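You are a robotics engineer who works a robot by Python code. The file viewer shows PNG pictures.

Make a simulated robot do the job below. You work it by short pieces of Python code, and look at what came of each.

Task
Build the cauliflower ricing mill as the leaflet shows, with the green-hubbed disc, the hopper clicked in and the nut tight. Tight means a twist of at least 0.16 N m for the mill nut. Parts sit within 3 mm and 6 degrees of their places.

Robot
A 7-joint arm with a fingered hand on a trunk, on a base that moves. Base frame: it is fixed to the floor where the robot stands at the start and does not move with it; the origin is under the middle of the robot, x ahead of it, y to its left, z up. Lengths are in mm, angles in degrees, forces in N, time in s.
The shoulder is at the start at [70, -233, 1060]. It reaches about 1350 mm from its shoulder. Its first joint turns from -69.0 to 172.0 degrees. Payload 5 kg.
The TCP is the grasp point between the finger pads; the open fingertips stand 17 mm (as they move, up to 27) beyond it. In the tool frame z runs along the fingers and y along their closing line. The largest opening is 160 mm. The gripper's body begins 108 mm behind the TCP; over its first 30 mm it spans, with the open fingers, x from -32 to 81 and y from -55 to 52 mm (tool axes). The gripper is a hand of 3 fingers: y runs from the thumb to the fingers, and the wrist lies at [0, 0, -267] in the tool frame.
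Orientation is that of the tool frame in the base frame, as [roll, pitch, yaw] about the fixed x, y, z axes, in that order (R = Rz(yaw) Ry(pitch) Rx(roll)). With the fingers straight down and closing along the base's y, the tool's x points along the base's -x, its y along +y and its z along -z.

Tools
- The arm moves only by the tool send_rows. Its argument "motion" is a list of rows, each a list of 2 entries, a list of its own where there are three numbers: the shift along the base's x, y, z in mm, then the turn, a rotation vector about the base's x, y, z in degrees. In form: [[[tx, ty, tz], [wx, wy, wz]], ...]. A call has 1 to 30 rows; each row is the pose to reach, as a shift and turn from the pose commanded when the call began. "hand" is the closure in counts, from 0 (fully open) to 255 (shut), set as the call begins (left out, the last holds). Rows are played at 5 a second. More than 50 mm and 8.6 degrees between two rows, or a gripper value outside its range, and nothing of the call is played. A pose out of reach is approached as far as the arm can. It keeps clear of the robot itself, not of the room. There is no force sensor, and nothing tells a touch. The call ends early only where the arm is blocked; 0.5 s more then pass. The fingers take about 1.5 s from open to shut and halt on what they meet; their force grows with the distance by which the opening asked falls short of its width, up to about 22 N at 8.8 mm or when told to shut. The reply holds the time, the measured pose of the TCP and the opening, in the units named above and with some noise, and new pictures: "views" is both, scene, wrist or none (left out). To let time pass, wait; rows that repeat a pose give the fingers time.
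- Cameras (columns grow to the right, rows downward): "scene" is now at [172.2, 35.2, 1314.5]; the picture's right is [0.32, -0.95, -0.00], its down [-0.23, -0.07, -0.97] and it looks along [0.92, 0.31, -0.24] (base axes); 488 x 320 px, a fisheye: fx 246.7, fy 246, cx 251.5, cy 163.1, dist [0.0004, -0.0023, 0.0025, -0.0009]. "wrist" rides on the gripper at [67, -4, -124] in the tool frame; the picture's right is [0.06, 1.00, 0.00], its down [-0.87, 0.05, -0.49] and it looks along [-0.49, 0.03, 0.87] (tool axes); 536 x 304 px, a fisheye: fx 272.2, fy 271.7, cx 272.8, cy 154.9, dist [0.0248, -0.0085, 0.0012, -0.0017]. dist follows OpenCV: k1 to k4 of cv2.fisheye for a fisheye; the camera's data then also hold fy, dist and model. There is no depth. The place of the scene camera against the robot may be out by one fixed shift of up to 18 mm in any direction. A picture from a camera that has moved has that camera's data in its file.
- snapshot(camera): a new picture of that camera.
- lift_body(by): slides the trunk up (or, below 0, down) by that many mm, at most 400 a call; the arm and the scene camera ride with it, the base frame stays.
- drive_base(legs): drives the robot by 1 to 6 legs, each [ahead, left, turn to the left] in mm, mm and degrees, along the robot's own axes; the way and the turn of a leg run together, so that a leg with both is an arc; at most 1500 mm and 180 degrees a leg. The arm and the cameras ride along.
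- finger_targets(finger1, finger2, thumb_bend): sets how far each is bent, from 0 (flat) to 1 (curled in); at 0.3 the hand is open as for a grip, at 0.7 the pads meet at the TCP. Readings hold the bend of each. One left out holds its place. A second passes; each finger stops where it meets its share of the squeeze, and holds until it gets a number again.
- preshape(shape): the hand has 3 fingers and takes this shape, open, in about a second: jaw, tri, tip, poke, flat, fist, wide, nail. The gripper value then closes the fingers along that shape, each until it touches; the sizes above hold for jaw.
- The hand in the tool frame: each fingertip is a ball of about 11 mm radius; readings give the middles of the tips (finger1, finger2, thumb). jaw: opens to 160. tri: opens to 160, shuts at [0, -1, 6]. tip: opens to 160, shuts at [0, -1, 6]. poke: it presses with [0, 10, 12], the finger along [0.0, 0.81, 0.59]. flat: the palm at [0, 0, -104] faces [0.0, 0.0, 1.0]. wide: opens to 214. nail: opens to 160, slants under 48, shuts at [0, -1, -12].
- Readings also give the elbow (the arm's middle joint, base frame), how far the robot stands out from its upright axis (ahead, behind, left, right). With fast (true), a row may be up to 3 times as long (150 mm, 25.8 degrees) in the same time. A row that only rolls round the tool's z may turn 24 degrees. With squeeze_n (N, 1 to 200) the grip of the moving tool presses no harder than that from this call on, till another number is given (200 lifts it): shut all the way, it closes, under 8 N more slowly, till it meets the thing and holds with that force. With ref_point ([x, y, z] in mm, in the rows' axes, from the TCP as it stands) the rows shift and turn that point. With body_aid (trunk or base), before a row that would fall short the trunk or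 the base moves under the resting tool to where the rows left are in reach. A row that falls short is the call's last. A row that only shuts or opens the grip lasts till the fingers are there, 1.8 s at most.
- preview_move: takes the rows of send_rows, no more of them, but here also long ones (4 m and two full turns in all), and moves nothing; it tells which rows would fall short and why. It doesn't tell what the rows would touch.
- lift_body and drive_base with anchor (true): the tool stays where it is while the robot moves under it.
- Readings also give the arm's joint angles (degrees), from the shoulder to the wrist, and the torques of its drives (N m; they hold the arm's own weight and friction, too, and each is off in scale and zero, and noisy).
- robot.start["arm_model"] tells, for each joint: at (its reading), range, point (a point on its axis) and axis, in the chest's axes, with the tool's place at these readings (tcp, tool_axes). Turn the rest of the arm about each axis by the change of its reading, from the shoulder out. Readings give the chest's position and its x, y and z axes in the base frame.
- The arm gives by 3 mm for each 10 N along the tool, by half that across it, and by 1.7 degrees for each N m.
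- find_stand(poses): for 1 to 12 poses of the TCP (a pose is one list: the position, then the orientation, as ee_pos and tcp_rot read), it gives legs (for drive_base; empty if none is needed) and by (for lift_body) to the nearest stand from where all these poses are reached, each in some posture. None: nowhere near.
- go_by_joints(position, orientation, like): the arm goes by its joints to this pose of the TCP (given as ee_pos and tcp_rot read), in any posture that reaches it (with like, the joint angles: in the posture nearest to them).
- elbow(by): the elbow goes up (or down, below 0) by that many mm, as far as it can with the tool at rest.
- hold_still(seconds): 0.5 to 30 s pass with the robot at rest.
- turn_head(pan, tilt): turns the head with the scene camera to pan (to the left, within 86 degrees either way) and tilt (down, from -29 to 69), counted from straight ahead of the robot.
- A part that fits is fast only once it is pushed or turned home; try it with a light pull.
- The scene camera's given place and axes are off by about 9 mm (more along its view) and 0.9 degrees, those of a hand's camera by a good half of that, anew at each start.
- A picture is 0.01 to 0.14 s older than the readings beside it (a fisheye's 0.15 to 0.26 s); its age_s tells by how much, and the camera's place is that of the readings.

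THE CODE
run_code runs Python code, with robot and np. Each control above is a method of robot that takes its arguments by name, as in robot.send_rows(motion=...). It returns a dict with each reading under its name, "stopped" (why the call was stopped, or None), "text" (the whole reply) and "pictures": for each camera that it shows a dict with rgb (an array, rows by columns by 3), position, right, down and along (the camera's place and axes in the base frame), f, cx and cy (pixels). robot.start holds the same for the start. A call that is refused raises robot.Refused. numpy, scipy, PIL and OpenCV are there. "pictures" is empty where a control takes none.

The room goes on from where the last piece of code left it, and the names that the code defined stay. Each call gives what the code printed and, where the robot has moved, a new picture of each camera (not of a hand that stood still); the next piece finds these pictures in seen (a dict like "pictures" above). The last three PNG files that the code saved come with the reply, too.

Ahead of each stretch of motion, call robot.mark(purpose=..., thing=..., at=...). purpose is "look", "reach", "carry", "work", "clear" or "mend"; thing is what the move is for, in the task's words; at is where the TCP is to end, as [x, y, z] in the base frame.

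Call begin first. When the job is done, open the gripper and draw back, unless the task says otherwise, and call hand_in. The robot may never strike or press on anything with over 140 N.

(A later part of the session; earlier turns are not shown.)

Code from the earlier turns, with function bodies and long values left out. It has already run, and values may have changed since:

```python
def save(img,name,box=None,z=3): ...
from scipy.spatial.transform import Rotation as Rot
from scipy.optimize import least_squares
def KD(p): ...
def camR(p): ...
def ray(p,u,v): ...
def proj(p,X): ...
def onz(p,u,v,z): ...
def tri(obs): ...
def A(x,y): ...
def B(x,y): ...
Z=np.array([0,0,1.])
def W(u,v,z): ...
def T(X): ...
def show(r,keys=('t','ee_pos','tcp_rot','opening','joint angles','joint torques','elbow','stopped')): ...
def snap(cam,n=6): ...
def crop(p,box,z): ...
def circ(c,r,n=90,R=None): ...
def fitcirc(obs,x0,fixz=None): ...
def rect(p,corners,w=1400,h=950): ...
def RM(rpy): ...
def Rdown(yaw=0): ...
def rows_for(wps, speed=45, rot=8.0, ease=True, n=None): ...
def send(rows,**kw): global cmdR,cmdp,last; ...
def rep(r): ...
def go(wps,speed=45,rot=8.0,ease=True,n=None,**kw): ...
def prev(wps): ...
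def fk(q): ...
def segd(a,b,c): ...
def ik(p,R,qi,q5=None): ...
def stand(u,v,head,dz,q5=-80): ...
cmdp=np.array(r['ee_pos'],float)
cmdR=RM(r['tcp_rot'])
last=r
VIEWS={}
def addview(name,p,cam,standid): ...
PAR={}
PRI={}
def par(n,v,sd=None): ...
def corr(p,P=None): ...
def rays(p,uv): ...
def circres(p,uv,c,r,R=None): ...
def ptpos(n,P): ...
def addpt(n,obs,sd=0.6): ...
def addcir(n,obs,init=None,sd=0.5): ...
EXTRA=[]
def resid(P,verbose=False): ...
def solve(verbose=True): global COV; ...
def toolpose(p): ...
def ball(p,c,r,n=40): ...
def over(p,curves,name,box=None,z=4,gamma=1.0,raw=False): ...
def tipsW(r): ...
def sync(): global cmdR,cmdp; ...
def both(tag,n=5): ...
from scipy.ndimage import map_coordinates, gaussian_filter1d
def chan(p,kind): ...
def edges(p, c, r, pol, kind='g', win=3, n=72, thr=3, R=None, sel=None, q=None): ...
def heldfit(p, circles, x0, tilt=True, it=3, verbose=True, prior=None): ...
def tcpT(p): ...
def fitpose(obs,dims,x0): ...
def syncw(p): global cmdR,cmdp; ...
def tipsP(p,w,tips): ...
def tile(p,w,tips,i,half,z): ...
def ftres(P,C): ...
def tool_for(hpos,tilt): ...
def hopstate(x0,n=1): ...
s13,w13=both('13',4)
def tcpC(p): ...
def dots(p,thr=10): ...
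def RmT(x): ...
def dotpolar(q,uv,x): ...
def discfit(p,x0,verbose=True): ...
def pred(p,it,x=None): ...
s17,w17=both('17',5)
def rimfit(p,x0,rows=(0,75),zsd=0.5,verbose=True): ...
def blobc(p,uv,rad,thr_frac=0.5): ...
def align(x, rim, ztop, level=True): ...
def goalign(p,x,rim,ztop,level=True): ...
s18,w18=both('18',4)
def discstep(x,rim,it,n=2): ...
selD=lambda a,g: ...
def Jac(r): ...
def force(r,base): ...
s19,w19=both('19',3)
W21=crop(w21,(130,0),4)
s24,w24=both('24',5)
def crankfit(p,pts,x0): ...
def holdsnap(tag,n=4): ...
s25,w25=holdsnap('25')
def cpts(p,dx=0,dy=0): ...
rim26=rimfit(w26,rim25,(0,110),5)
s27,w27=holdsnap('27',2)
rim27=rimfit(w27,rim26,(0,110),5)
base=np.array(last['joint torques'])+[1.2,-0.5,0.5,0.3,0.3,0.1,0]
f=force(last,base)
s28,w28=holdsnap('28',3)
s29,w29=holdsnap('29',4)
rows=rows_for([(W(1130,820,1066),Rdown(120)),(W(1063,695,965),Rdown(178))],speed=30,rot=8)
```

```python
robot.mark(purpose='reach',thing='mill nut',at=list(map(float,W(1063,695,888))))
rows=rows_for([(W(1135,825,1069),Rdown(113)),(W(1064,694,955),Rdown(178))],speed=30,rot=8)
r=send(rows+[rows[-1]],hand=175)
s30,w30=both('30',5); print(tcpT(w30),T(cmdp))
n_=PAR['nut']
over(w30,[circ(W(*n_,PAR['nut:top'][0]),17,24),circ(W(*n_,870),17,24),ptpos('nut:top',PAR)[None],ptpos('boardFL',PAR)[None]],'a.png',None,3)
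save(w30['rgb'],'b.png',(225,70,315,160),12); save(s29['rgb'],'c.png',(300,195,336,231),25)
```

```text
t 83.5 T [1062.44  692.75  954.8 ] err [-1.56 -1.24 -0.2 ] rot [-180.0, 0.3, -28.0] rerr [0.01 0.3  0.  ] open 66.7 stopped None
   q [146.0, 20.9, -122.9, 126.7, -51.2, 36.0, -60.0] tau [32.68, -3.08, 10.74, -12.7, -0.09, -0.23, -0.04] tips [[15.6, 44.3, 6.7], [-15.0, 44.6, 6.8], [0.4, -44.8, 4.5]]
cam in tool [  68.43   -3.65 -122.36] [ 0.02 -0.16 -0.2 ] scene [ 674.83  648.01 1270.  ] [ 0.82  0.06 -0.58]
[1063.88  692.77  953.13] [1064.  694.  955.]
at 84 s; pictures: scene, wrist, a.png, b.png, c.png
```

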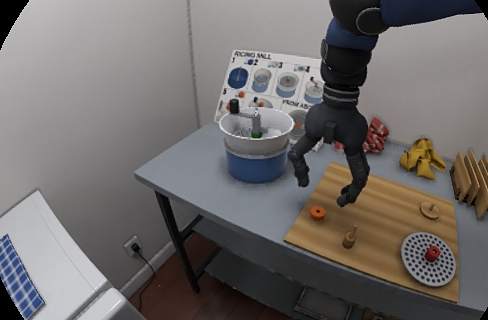

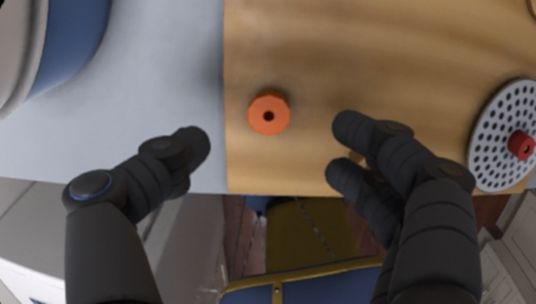

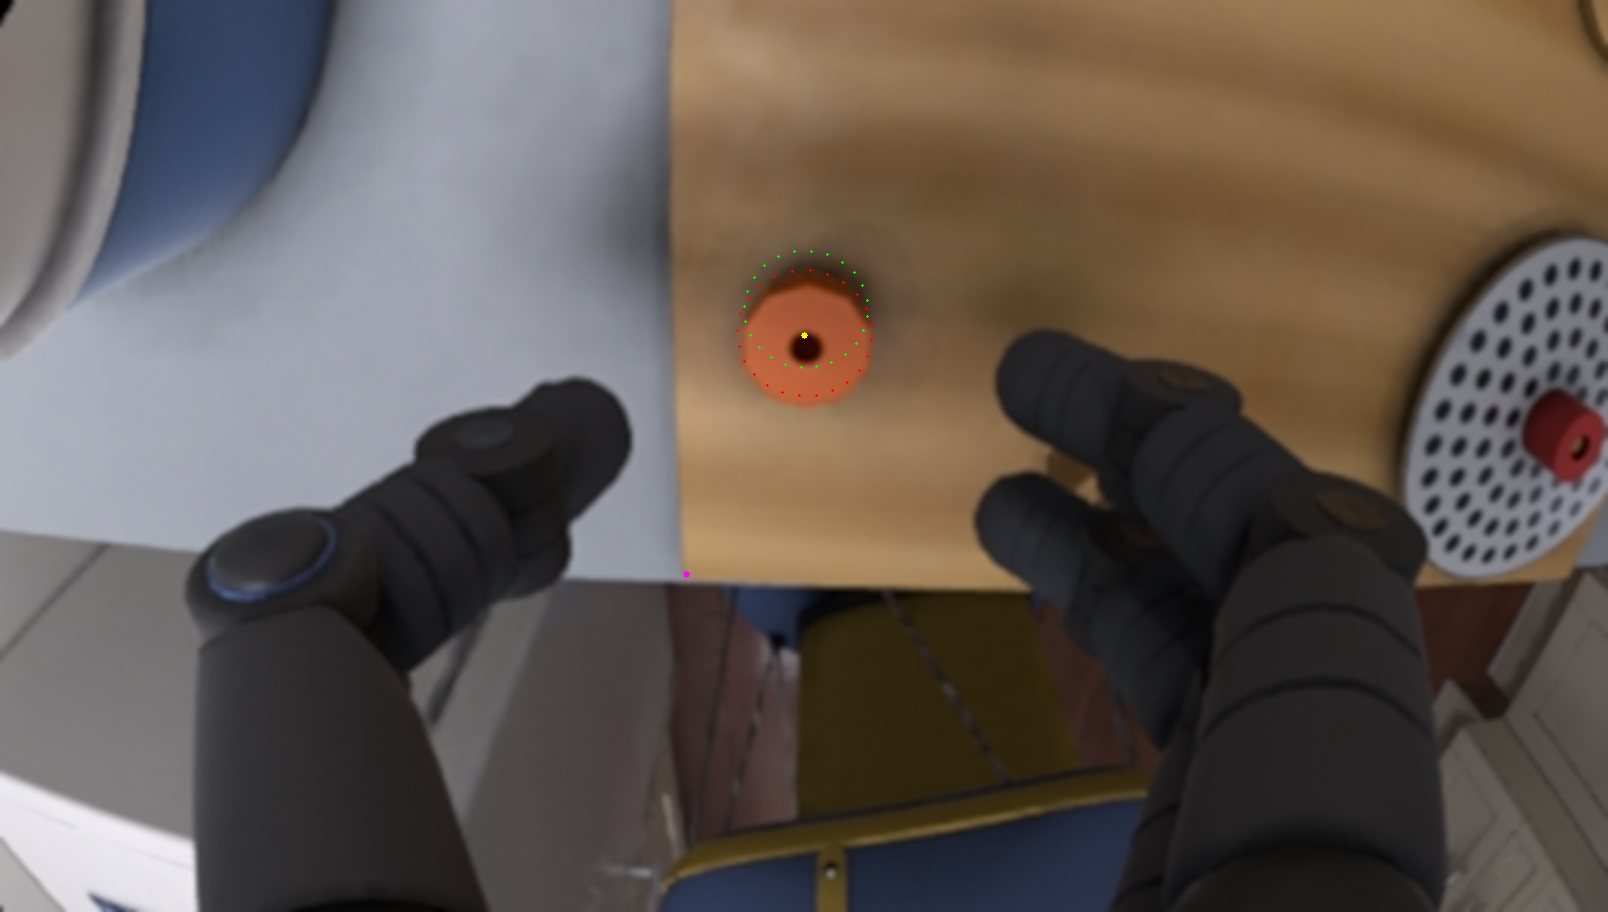

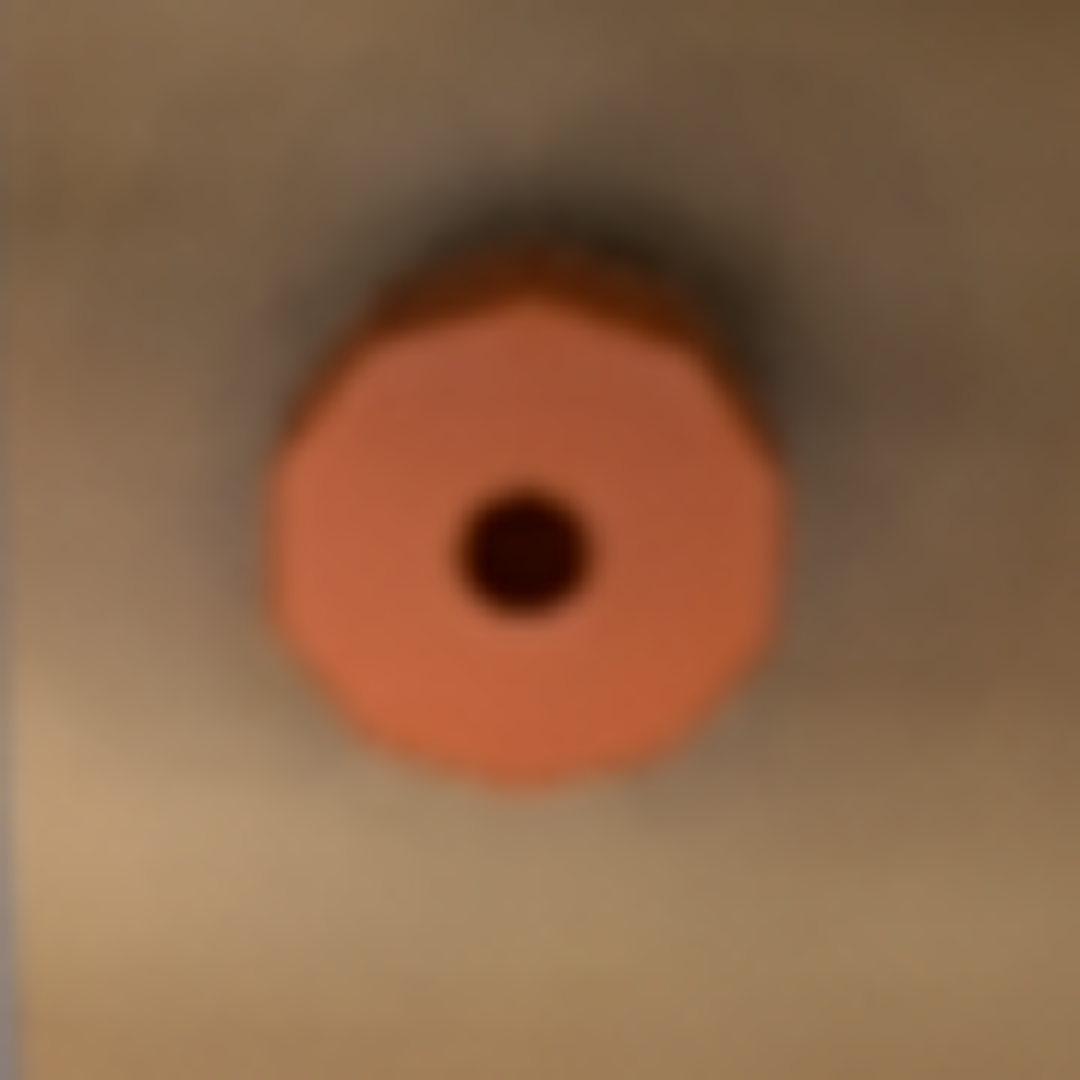

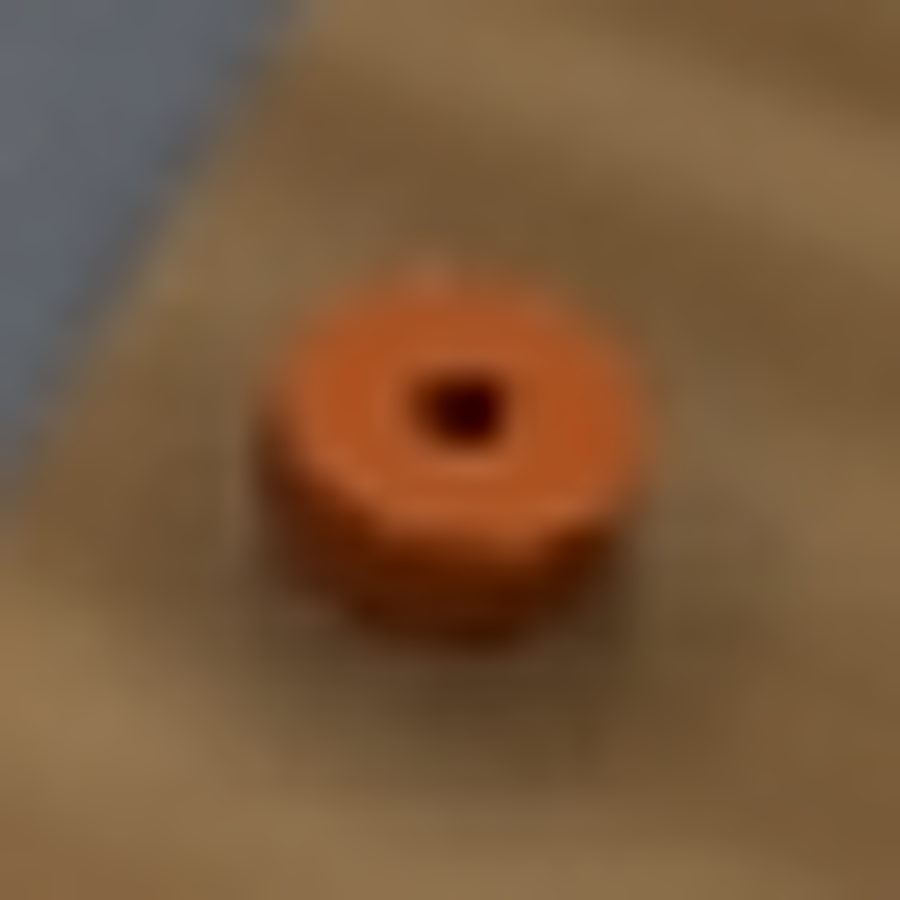

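```python
N30=crop(w30,(225,70),12); W30=crop(w30,(0,0),3)
addpt('nut:top',[N30(524,553)],0.3); addpt('boardFL',[W30(686,581)],0.7); addpt('red',[W30(1581,445)],0.7); addpt('boardFR',[W30(1566,579)],0.8)
addpt('nut:top',[crop(s29,(300,195),25)(463,407)],0.5); addview('s29',s29,'s',2)
addcir('nut:c',[N30(*q) for q in [(532,298),(694,347),(786,480),(775,640),(670,755),(520,797),(365,745),(268,615),(277,465),(372,344)]],[888,17],sd=0.3)
addcir('nut:b',[N30(*q) for q in [(538,245),(690,300),(390,292)]],[872,17],sd=0.5)
addcir('nut:b',[W21(*q) for q in [(380,765),(430,778),(335,778)]],sd=0.5)
EXTRA[:]=[ftres,lambda P,C:(P['nut:b'][1]-P['nut:c'][1])/0.1,lambda P,C:(P['nut:top'][0]-P['nut:c'][0])/0.1]
for p in (w13,w17,w18,w19,w24,w25,w29):
    x=rimfit(p,[1175.5,913,1004.7],(0,100),5,False); addview(p['name'],p,'w',2)
    sel=lambda a,g:a[1]<(100 if p is not w17 else 60)
    addcir('bowl:hro',edges(p,W(*x),96,-1,win=2,thr=5,n=72,sel=sel),[1004.7,96],sd=0.3); addcir('bowl:hri',edges(p,W(*x),91.5,1,win=2,thr=5,n=72,sel=sel),[1004.7,91.5],sd=0.3)
EXTRA+=[lambda P,C:np.r_[P['bowl:hro'][1]-P['hop:ro'][1],P['bowl:hri'][1]-P['hop:ri'][1],P['bowl:hro'][0]-P['bowl:hri'][0]]/0.15]
for n in VIEWS:
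    if VIEWS[n]['cam']=='w':
        if 'v_'+n not in PAR: PAR['v_'+n]=np.zeros(6)
        PRI['v_'+n]=(np.zeros(6),np.array([.7,.7,.8,.07,.07,.07]))
solve(False)
for n in ['nut','nut:top','nut:c','nut:b','bowl','bowl:tip','bowl:hro','bowl:hri','crank:top','boardFL','boardBL','of','ot']+['v_'+n for n in VIEWS]: print(n,PAR[n],COV[n][:3])
```

```text
cost 237.22268388541121
mw [ 1.78 -0.43 -8.16  0.24 -0.23  0.58] sd [0.38 0.79 1.33 0.07 0.06 0.07]
ms [14.97  1.34 -7.26  0.27 -0.47  0.1 ] sd [1.54 1.73 1.38 0.12 0.13 0.1 ]
st0 [ 0.37  1.1  -0.01] sd [1.95 2.98 0.15]
st1 [-0.02  2.45 -0.16] sd [1.06 1.25 0.1 ]
nut [1062.32  694.8 ] [0.51 0.6 ]
nut:top [889.96] [1.67]
nut:c [889.96  17.01] [1.67 0.13]
nut:b [876.66  16.96] [1.74 0.17]
bowl [1175.03  912.22] [0.41 0.4 ]
bowl:tip [1040.17] [1.54]
bowl:hro [1005.64   95.76] [1.55 0.23]
bowl:hri [1005.65   91.52] [1.55 0.21]
crank:top [942.9] [1.64]
boardFL [972.31 734.22 870.46] [0.71 0.86 1.8 ]
boardBL [1301.33  724.82  869.19] [0.8  0.74 1.89]
of [ 0.37 -0.23 -1.76] [0.64 0.77 1.53]
ot [1.02 0.31 0.7 ] [0.76 0.87 1.44]
v_s0 [-0.16 -0.08 -0.02  0.03  0.   -0.03] [0.8  0.78 0.77]
v_w0 [ 0.1   0.04  0.2  -0.   -0.02  0.01] [0.69 0.68 0.79]
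v_s2 [ 0.65 -0.23  1.13 -0.06 -0.13  0.05] [0.84 0.73 0.98]
v_w2 [-0.46  0.19  0.32  0.01  0.05 -0.01] [0.72 0.66 0.66]
v_s3 [-0.23 -0.31 -0.25  0.02  0.01 -0.03] [0.7 0.7 0.7]
v_w3 [-0.1  -0.63 -0.73 -0.05  0.03 -0.02] [0.51 0.55 0.64]
v_s4 [ 0. -0. -0.  0. -0.  0.] [0.8 0.8 0.8]
v_w4 [ 1.23  1.01  0.29  0.06 -0.02 -0.04] [0.43 0.47 0.39]
v_w5 [ 0.51 -0.69  1.07 -0.06  0.04  0.07] [0.38 0.4  0.4 ]
v_w9 [ 0.22 -0.34 -1.43 -0.01  0.    0.05] [0.42 0.4  0.83]
v_s9 [ 0.04  0.03  0.14 -0.02 -0.02  0.02] [0.78 0.74 0.75]
v_w10 [-0.21  0.87 -0.87 -0.01 -0.02  0.02] [0.47 0.53 0.74]
v_w13 [-1.03 -0.53  1.13 -0.02 -0.05 -0.04] [0.39 0.37 0.39]
v_w14 [-0.22 -0.37 -1.37  0.02 -0.01 -0.05] [0.49 0.51 0.57]
v_w6 [-0.39  0.03 -0.44  0.07  0.04  0.04] [0.46 0.48 0.51]
v_w7 [-0.18  0.38  0.04  0.03  0.03 -0.01] [0.45 0.65 0.58]
v_w11 [-0.08  1.26 -0.14 -0.    0.04 -0.01] [0.48 0.39 0.62]
v_w12 [ 0.31  0.19  0.04 -0.01 -0.01  0.  ] [0.5  0.35 0.62]
v_w20 [-0.26  0.96  0.98  0.06 -0.05  0.03] [0.48 0.56 0.8 ]
v_w21 [ 0.27 -0.   -0.26  0.02 -0.   -0.01] [0.47 0.49 0.58]
v_w30 [ 1.62 -0.27  0.26 -0.04 -0.01 -0.03] [0.91 0.58 0.69]
v_s29 [ 0.03 -0.01  0.03 -0.   -0.01 -0.  ] [0.76 0.73 0.76]
v_w17 [ 0.24 -1.28  0.25 -0.04 -0.01 -0.01] [0.39 0.43 0.54]
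v_w18 [-0.07 -0.03  0.32  0.    0.   -0.  ] [0.38 0.37 0.42]
v_w19 [ 1.04  0.46 -1.83  0.02 -0.02  0.01] [0.41 0.38 0.45]
v_w24 [-0.87 -1.24  0.51 -0.03  0.02  0.  ] [0.47 0.5  0.44]
v_w25 [-0.21 -0.52  0.42 -0.01  0.01 -0.  ] [0.43 0.46 0.44]
v_w29 [ 0.43  0.04 -0.58 -0.   -0.01 -0.  ] [0.44 0.44 0.43]
at 84 s; pictures: none, as the robot has not moved
```

```python
Rn=Rdown(178); tgt=W(*PAR['nut'],891.3)-0.3*Rn.apply([0,1,0])
d=tgt-tcpC(w30); print(T(d))
Ract=Rot.from_matrix(toolpose(w30)[1]); Rcmd=(Rn*Ract.inv())*cmdR
rows=rows_for([(cmdp+d*[1,1,0.55],Rcmd),(cmdp+d,Rcmd)],speed=16)
r=send(rows+[rows[-1]],hand=188)
s31,w31=holdsnap('31',4); print(tcpT(w31),T(cmdp),T(tgt))
def nutfit(p,x0,phi0,hide=None,tilt=True,verbose=True,zsd=3):
    # decagon top edges + bore
    q=corr(p); im=p['rgb'].astype(float); I=im[...,0]-0.5*im[...,2]; x=np.r_[x0,phi0].astype(float); xs=x.copy()
    def model(x):
        R=RmT(x); a=np.radians(x[5]+36*np.arange(11)); return W(*x[:3])+np.array([W(np.cos(t)*17,np.sin(t)*17,0) for t in a])@R.T,R
    for win in (5,3,2):
        Vx,R=model(x); uv=proj(q,Vx); c=proj(q,W(*x[:3]))[0]; E=[]; s=np.arange(-win-1.5,win+1.51,.1)
        for i in range(10):
            t=uv[i+1]-uv[i]; nn=np.array([t[1],-t[0]])/np.linalg.norm(t); nn*=np.sign((uv[i]-c)@nn)
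            for fr in (.25,.5,.75):
                a=uv[i]+t*fr
                if hide is not None and hide(a-c): continue
                pr=map_coordinates(I,(a+s[:,None]*nn)[:,::-1].T,order=1); g=-gaussian_filter1d(pr,7,order=1)*10; j=np.argmax(np.where(np.abs(s)<=win,g,-1e9))
                if g[j]>5 and abs(s[j])<win-.15: E.append((i,a+s[j]*nn))
        B_=np.array([e[1:] for e in edges(p,W(*x[:3]),4.1,1,'r',win=win,thr=6,n=24,R=R,q=q)])
        def f(y):
            Vx,R=model(y); uv=proj(q,Vx); o=[]
            for i,a in E:
                t=uv[i+1]-uv[i]; t/=np.linalg.norm(t); d=a-uv[i]; o.append(d[0]*t[1]-d[1]*t[0])
            if len(B_)>8:
                e=circres(q,B_,W(*y[:3]),4.1,R); o+=list((e-e.mean())*0.7)
            return np.r_[o,(y[3:5]-xs[3:5])*(0.1 if tilt else 30),(y[2]-xs[2])*0.3/zsd]
        sol=least_squares(f,x,loss='soft_l1',f_scale=0.3); x=sol.x
    a,Rt=toolpose(p); it=Rt.T@(W(*x[:3])-a)
    if verbose: print('nut',x,'n',len(E),len(B_),'med %.2f'%np.median(np.abs(sol.fun)),'in tool',it,'normal',np.degrees(Rt.T@RmT(x)[:,2])[:2])
    return x,it,[model(x)[0],circ(W(*x[:3]),4.1,16,RmT(x))]
xn,it,cv=nutfit(w30,[*PAR['nut'],890,0,0],0)
xn,it,cv=nutfit(w31,[*PAR['nut'],890,0,0],xn[5])
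over(w31,cv+[ball(corr(w31),t,9.5) for t in tipsP(w31,w31,last['fingertips'])],'a.png',(170,80,370,220),7); save(s31['rgb'],'b.png',(280,160,370,250),10)
```

```text
[ -3.13   1.86 -62.09]
t 84.7 T [1058.92  698.38  890.2 ] err [-1.94  2.52 -2.71] rot [179.9, -0.2, -28.1] rerr [ 0.14  0.09 -0.  ] open 56.3 stopped None
   q [141.1, 18.9, -124.0, 129.0, -49.6, 28.6, -57.3] tau [35.26, -0.56, 10.86, -10.24, 0.02, -0.37, -0.03] tips [[14.7, 38.0, 6.8], [-14.6, 38.7, 6.4], [0.0, -40.5, 5.3]]
cam in tool [  66.33   -3.34 -124.08] [-0.05  0.02  0.03] scene [ 675.28  648.67 1269.2 ] [ 0.81  0.06 -0.58]
[1058.11  697.69  890.33] [1060.86  695.86  892.91] [1062.33  695.1   891.3 ]
nut [1062.51  694.9   890.03    0.31   -0.39   -1.27] n 30 24 med 0.10 in tool [-1.12 -1.82 63.11] normal [-0.68  0.09]
nut [1059.7   696.06  887.7    -1.16    0.32   -0.42] n 27 24 med 0.16 in tool [1.64 1.56 2.64] normal [ 0.43 -1.03]
at 85 s; pictures: scene, wrist, a.png, b.png
```

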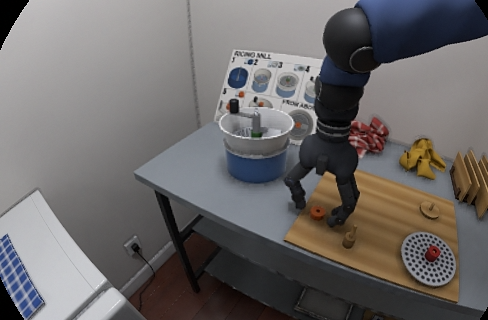

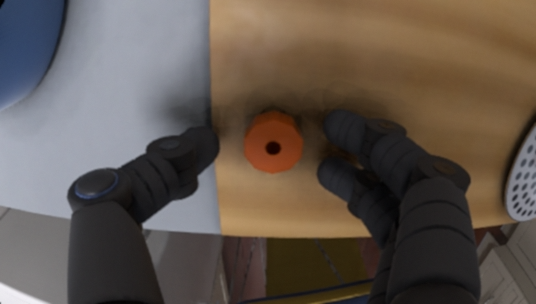

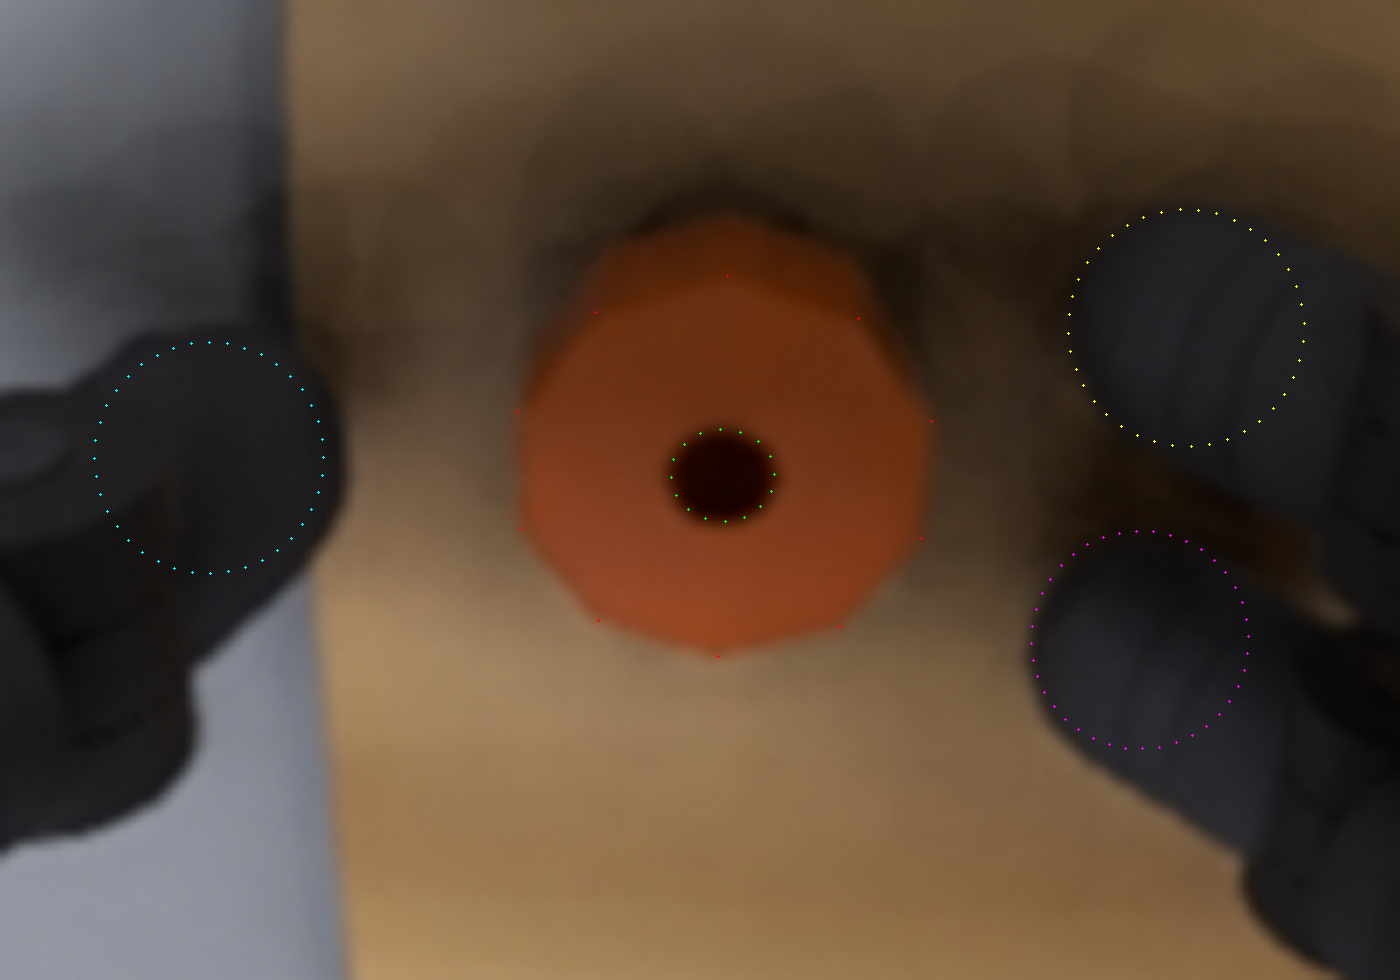

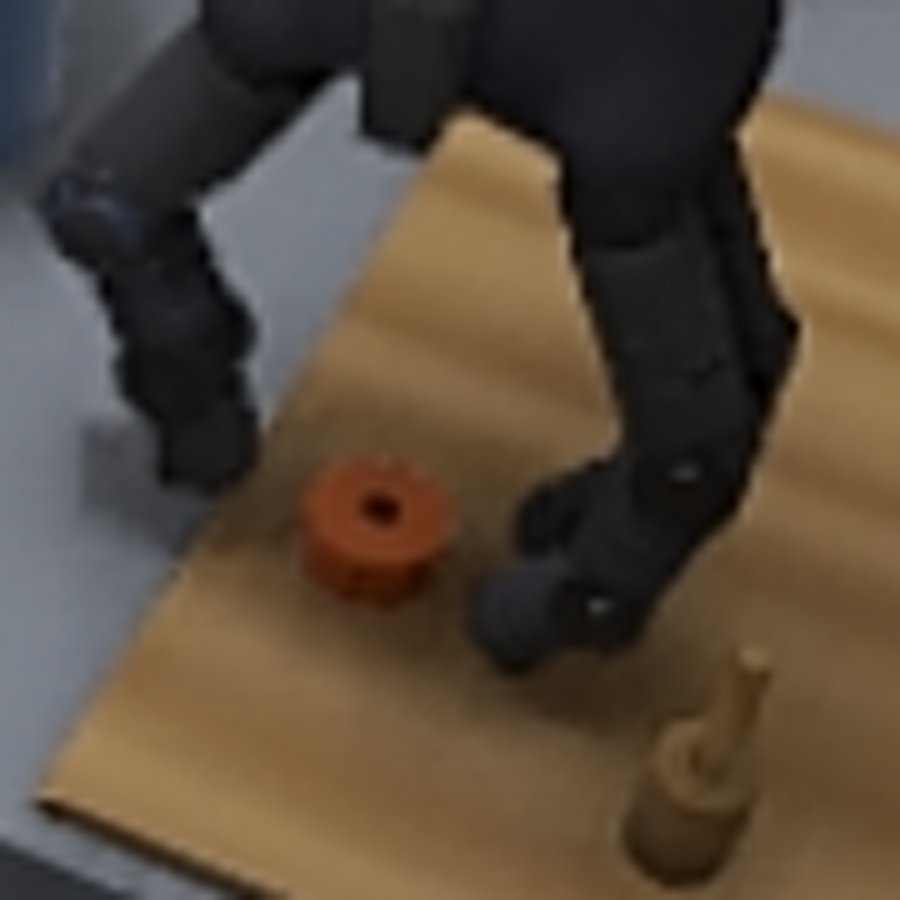

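```python
a,Rt=toolpose(w31); d=Rt@np.array([it[0],it[1]-0.3,1.3])
r=go([(cmdp+d,None)],speed=6)
r=send([[[0,0,0],[0,0,0]]],hand=255)
s32,w32=holdsnap('32',2)
hideF=lambda d: (d[0]<-20) or (d[0]>12 and abs(d[1])>-1)
xn,it,cv=nutfit(w32,[*xn[:3],0,0],xn[5],hide=hideF)
robot.mark(purpose='carry',thing='mill nut',at=list(map(float,W(1175,912,1055))))
r=send([[[0,0,z],[0,0,0]] for z in (4,12,24,36)])
s33,w33=holdsnap('33',3)
xn,it33,cv=nutfit(w33,pred(w33,it),xn[5],hide=hideF)
over(w33,cv,'a.png',(170,80,370,220),7); save(s33['rgb'],'b.png',(280,160,370,250),10)
```

```text
t 85.2 T [1060.82  695.86  888.5 ] err [-1.65  1.31 -3.12] rot [180.0, -0.2, -28.1] rerr [ 0.24  0.09 -0.  ] open 56.3 stopped None
   q [141.0, 19.1, -124.2, 129.0, -49.7, 28.4, -57.5] tau [34.69, -1.17, 10.76, -9.94, 0.01, -0.33, -0.08] tips [[14.7, 38.0, 6.8], [-14.6, 38.7, 6.4], [0.0, -40.5, 5.3]]
t 86.9 T [1060.65  696.66  889.  ] err [-1.82  2.12 -2.62] rot [179.9, -0.2, -28.1] rerr [ 0.14  0.09 -0.  ] open 25.7 stopped None
   q [141.0, 19.1, -124.2, 129.0, -49.7, 28.4, -57.6] tau [34.71, -1.54, 10.7, -10.26, -0.04, -0.34, -0.07] tips [[15.0, 20.7, 6.0], [-15.7, 22.9, 6.1], [0.0, -23.8, 4.6]]
cam in tool [  68.27   -4.37 -124.47] [-0.03 -0.03  0.01] scene [ 674.92  648.5  1269.2 ] [ 0.81  0.06 -0.58]
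nut [1060.48  696.16  889.45    0.98   -0.     -4.88] n 7 24 med 0.07 in tool [-1.34  0.96  0.06] normal [0.2  1.06]
t 88.2 T [1060.96  696.7   926.4 ] err [-1.5   2.16 -1.22] rot [180.0, -0.3, -28.1] rerr [ 0.24 -0.01 -0.  ] open 24.4 stopped None
   q [143.9, 19.9, -123.3, 128.0, -50.5, 32.5, -58.5] tau [33.06, -2.27, 10.83, -11.94, -0.13, -0.29, -0.08] tips [[15.0, 20.7, 6.0], [-15.0, 24.2, 5.9], [-0.3, -23.3, 4.3]]
cam in tool [  67.48   -3.71 -124.45] [ 0.05 -0.08 -0.04] scene [ 674.7   648.28 1269.9 ] [ 0.82  0.06 -0.58]
nut [1058.98  694.11  926.73    1.01    0.03   -4.88] n 0 24 med 0.02 in tool [-2.45  2.6   0.05] normal [0.41 0.92]
at 88 s; pictures: scene, wrist, a.png, b.png
```

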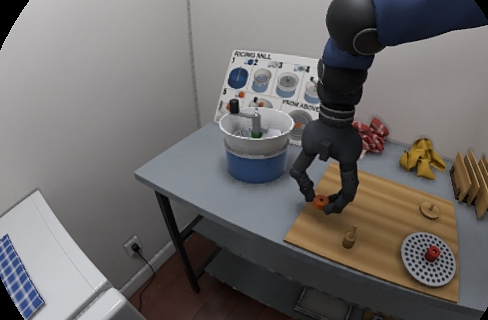

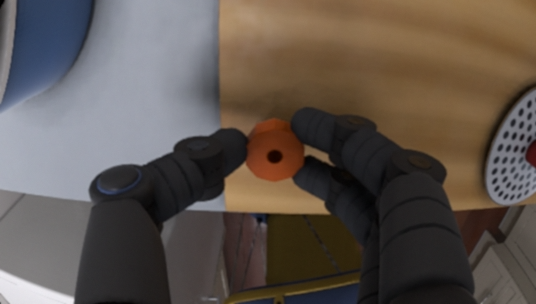

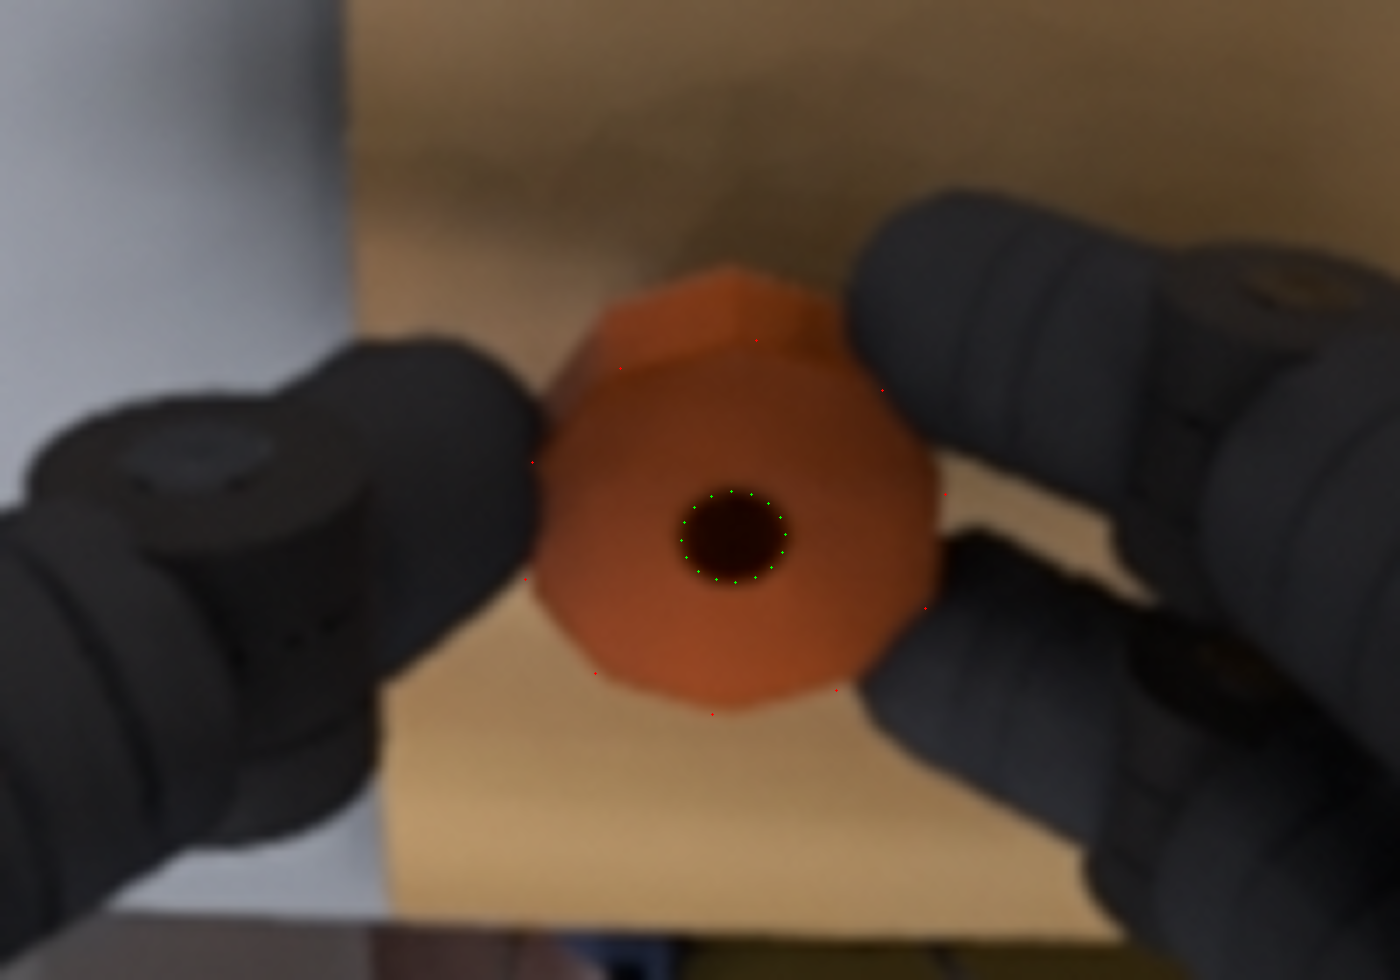

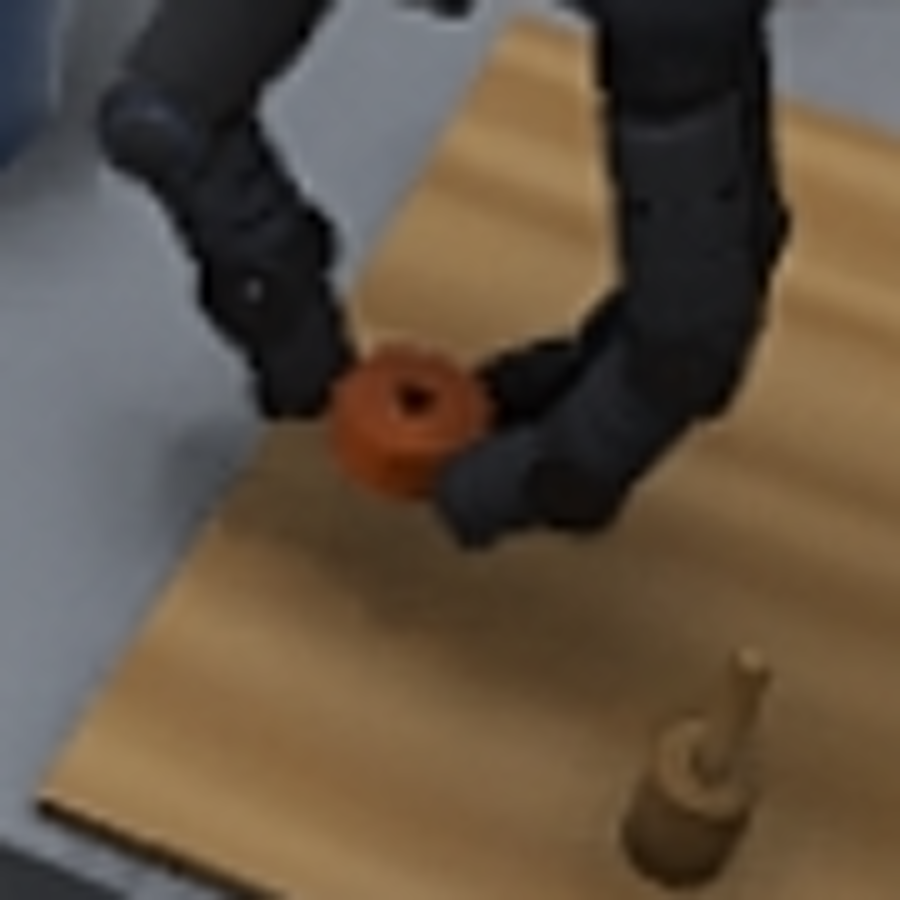

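```python
def nutfit(p,x0,phi0,tilt=True,verbose=True,zsd=3,hb=13.3,hide=None):
    q=corr(p); im=p['rgb'].astype(float); I=im[...,0]-im[...,1]; x=np.r_[x0,phi0].astype(float); xs=x.copy(); G=im.mean(2)
    def model(x,h=0):
        R=RmT(x); a=np.radians(x[5]+36*np.arange(11)); return W(*x[:3])+np.array([W(np.cos(t)*17,np.sin(t)*17,-h) for t in a])@R.T,R
    for win in (4,2.5,2):
        R=RmT(x); c=proj(q,W(*x[:3]))[0]; E=[]; s=np.arange(-win-1.5,win+1.51,.1); vd=W(*x[:3])-q['position']
        for i in range(10):
            an=np.radians(x[5]+36*i+18); facing=(R@W(np.cos(an),np.sin(an),0))@(vd+R@W(np.cos(an),np.sin(an),0)*16)<0
            h=hb if facing else 0; uv=proj(q,model(x,h)[0])
            t=uv[i+1]-uv[i]; nn=np.array([t[1],-t[0]])/np.linalg.norm(t); nn*=np.sign((uv[i]-c)@nn)
            for fr in (.25,.5,.75):
                a=uv[i]+t*fr
                if hide is not None and hide(a-c): continue
                pr=map_coordinates(I,(a+s[:,None]*nn)[:,::-1].T,order=1); g=-gaussian_filter1d(pr,7,order=1)*10; j=np.argmax(np.where(np.abs(s)<=win,g,-1e9))
                if g[j]>4 and abs(s[j])<win-.15: E.append((i,h,a+s[j]*nn))
        B_=np.array([e[1:] for e in edges(p,W(*x[:3]),4.1,1,'r',win=win,thr=6,n=24,R=R,q=q)])
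        def f(y):
            R=RmT(y); UV={h:proj(q,model(y,h)[0]) for h in (0,hb)}; o=[]
            for i,h,a in E:
                uv=UV[h]; t=uv[i+1]-uv[i]; t/=np.linalg.norm(t); d=a-uv[i]; o.append(d[0]*t[1]-d[1]*t[0])
            if len(B_)>8:
                e=circres(q,B_,W(*y[:3]),4.1,R); o+=list((e-e.mean())*0.7)
            return np.r_[o,(y[3:5]-xs[3:5])*(0.05 if tilt else 30),(y[2]-xs[2])*0.3/zsd]
        sol=least_squares(f,x,loss='soft_l1',f_scale=0.3); x=sol.x
    a,Rt=toolpose(p); it=Rt.T@(W(*x[:3])-a)
    if verbose: print('nut',x,'n',len(E),len(B_),'med %.2f'%np.median(np.abs(sol.fun)),'in tool',it,'normal',np.degrees(Rt.T@RmT(x)[:,2])[:2])
    return x,it,[model(x)[0],model(x,hb)[0],circ(W(*x[:3]),4.1,16,RmT(x))]
nutfit(w30,[*PAR['nut'],890,0,0],-1); nutfit(w31,[1059.7,696,888,0,0],-1)
hideF=lambda d: (d[0]<-22 and d[1]<5) or (d[0]>14 and (d[1]<-8 or d[1]>5))
xn,it33,cv=nutfit(w33,pred(w33,it33),-1,hide=hideF)
over(w33,cv,'a.png',(220,100,330,200),10)
b=PAR['bowl']; Rs=Rdown(265); tg=W(*b,0)-Rs.apply([it33[0],it33[1],0])
rows=rows_for([(W(1068,715,1020),Rdown(200)),(W(1125,825,1080),Rdown(240)),(tg+Z*1076,Rs)],speed=32,rot=8)
print(len(rows),robot.preview_move(motion=rows)['text'])
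```

```text
nut [1061.79  694.99  888.49   -0.53    2.03   -0.4 ] n 28 24 med 0.09 in tool [-1.83 -1.88 64.66] normal [ 1.72 -0.83]
nut [1059.82  696.09  888.27   -0.61   -0.49   -0.62] n 29 24 med 0.08 in tool [1.76 1.53 2.07] normal [-0.36 -0.44]
nut [1060.35  694.17  929.15   -0.28   -1.58    1.42] n 19 24 med 0.08 in tool [-1.07  2.49 -2.37] normal [-1.25 -0.31]
14 every row is in reach
fingertips at the last pose, as now bent (base frame): [[1480.0, 311.0, 1068.0], [1466.0, 285.0, 1068.0], [1435.0, 321.0, 1070.0]]
at 88 s; pictures: scene, wrist, a.png
```

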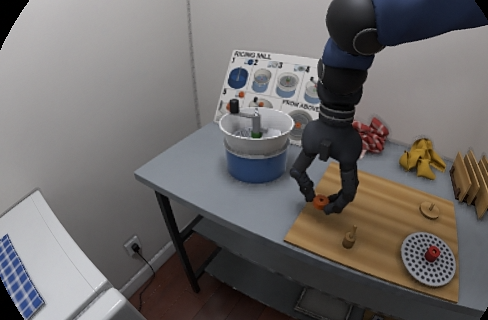

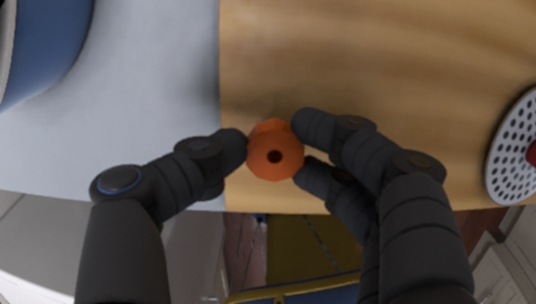

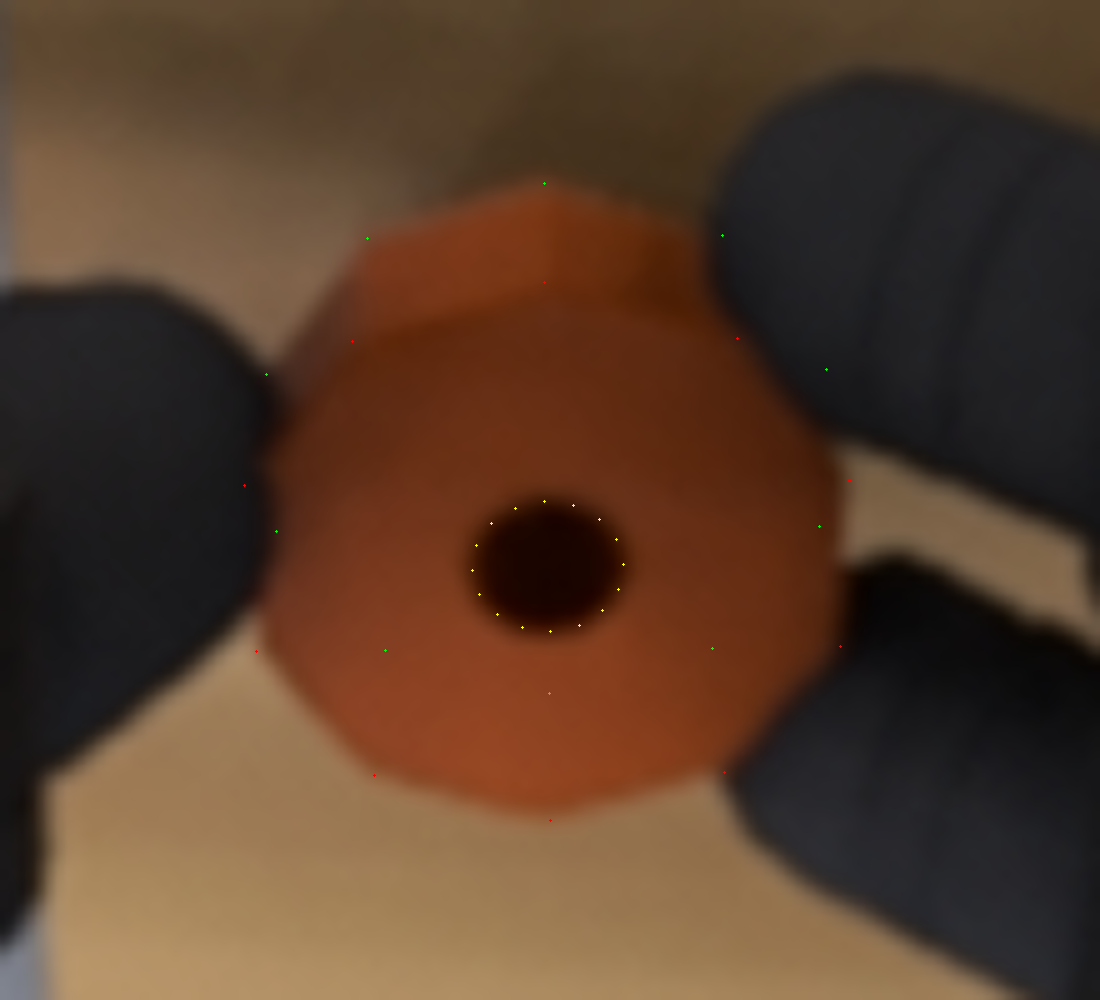

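```python
r=send(rows+[rows[-1]])
s34,w34=holdsnap('34',5); print(tcpT(w34),T(cmdp))
rim34=rimfit(w34,[1175,912,1005],(0,110),5)
xn,it34,cv=nutfit(w34,pred(w34,it33),88,hide=hideF)
over(w34,cv+[circ(W(*rim34),96),W(rim34[0],rim34[1],rim34[2]+35)[None],circ(W(rim34[0],rim34[1],rim34[2]+16),11.5,24)],'a.png',(130,0,410,230),5); save(s34['rgb'],'b.png',(225,75,290,135),16)
```

```text
t 91.5 T [1172.83  915.6  1074.3 ] err [ 0.19  2.1  -1.7 ] rot [-179.9, 0.3, 58.8] rerr [-0.29  0.13 -0.2 ] open 23.6 stopped None
   q [148.4, -3.5, -130.8, 89.9, -44.3, 58.3, -154.0] tau [37.72, 14.9, 6.81, -16.91, -0.03, -0.28, -0.11] tips [[14.5, 19.9, 5.6], [-15.2, 23.3, 5.5], [-0.3, -23.3, 4.3]]
cam in tool [  67.22   -2.04 -125.45] [-0.09 -0.07 -0.12] scene [ 674.77  650.65 1269.9 ] [ 0.81  0.06 -0.58]
[1174.6   915.45 1075.85] [1172.64  913.5  1076.  ]
rim [1176.28  915.48 1006.35] [58, 62] rms 0.16
nut [1176.8   913.72 1077.95    1.99    0.09   88.18] n 19 24 med 0.06 in tool [-1.54  2.34 -2.09] normal [-2.37  0.05]
at 92 s; pictures: scene, wrist, a.png, b.png
```

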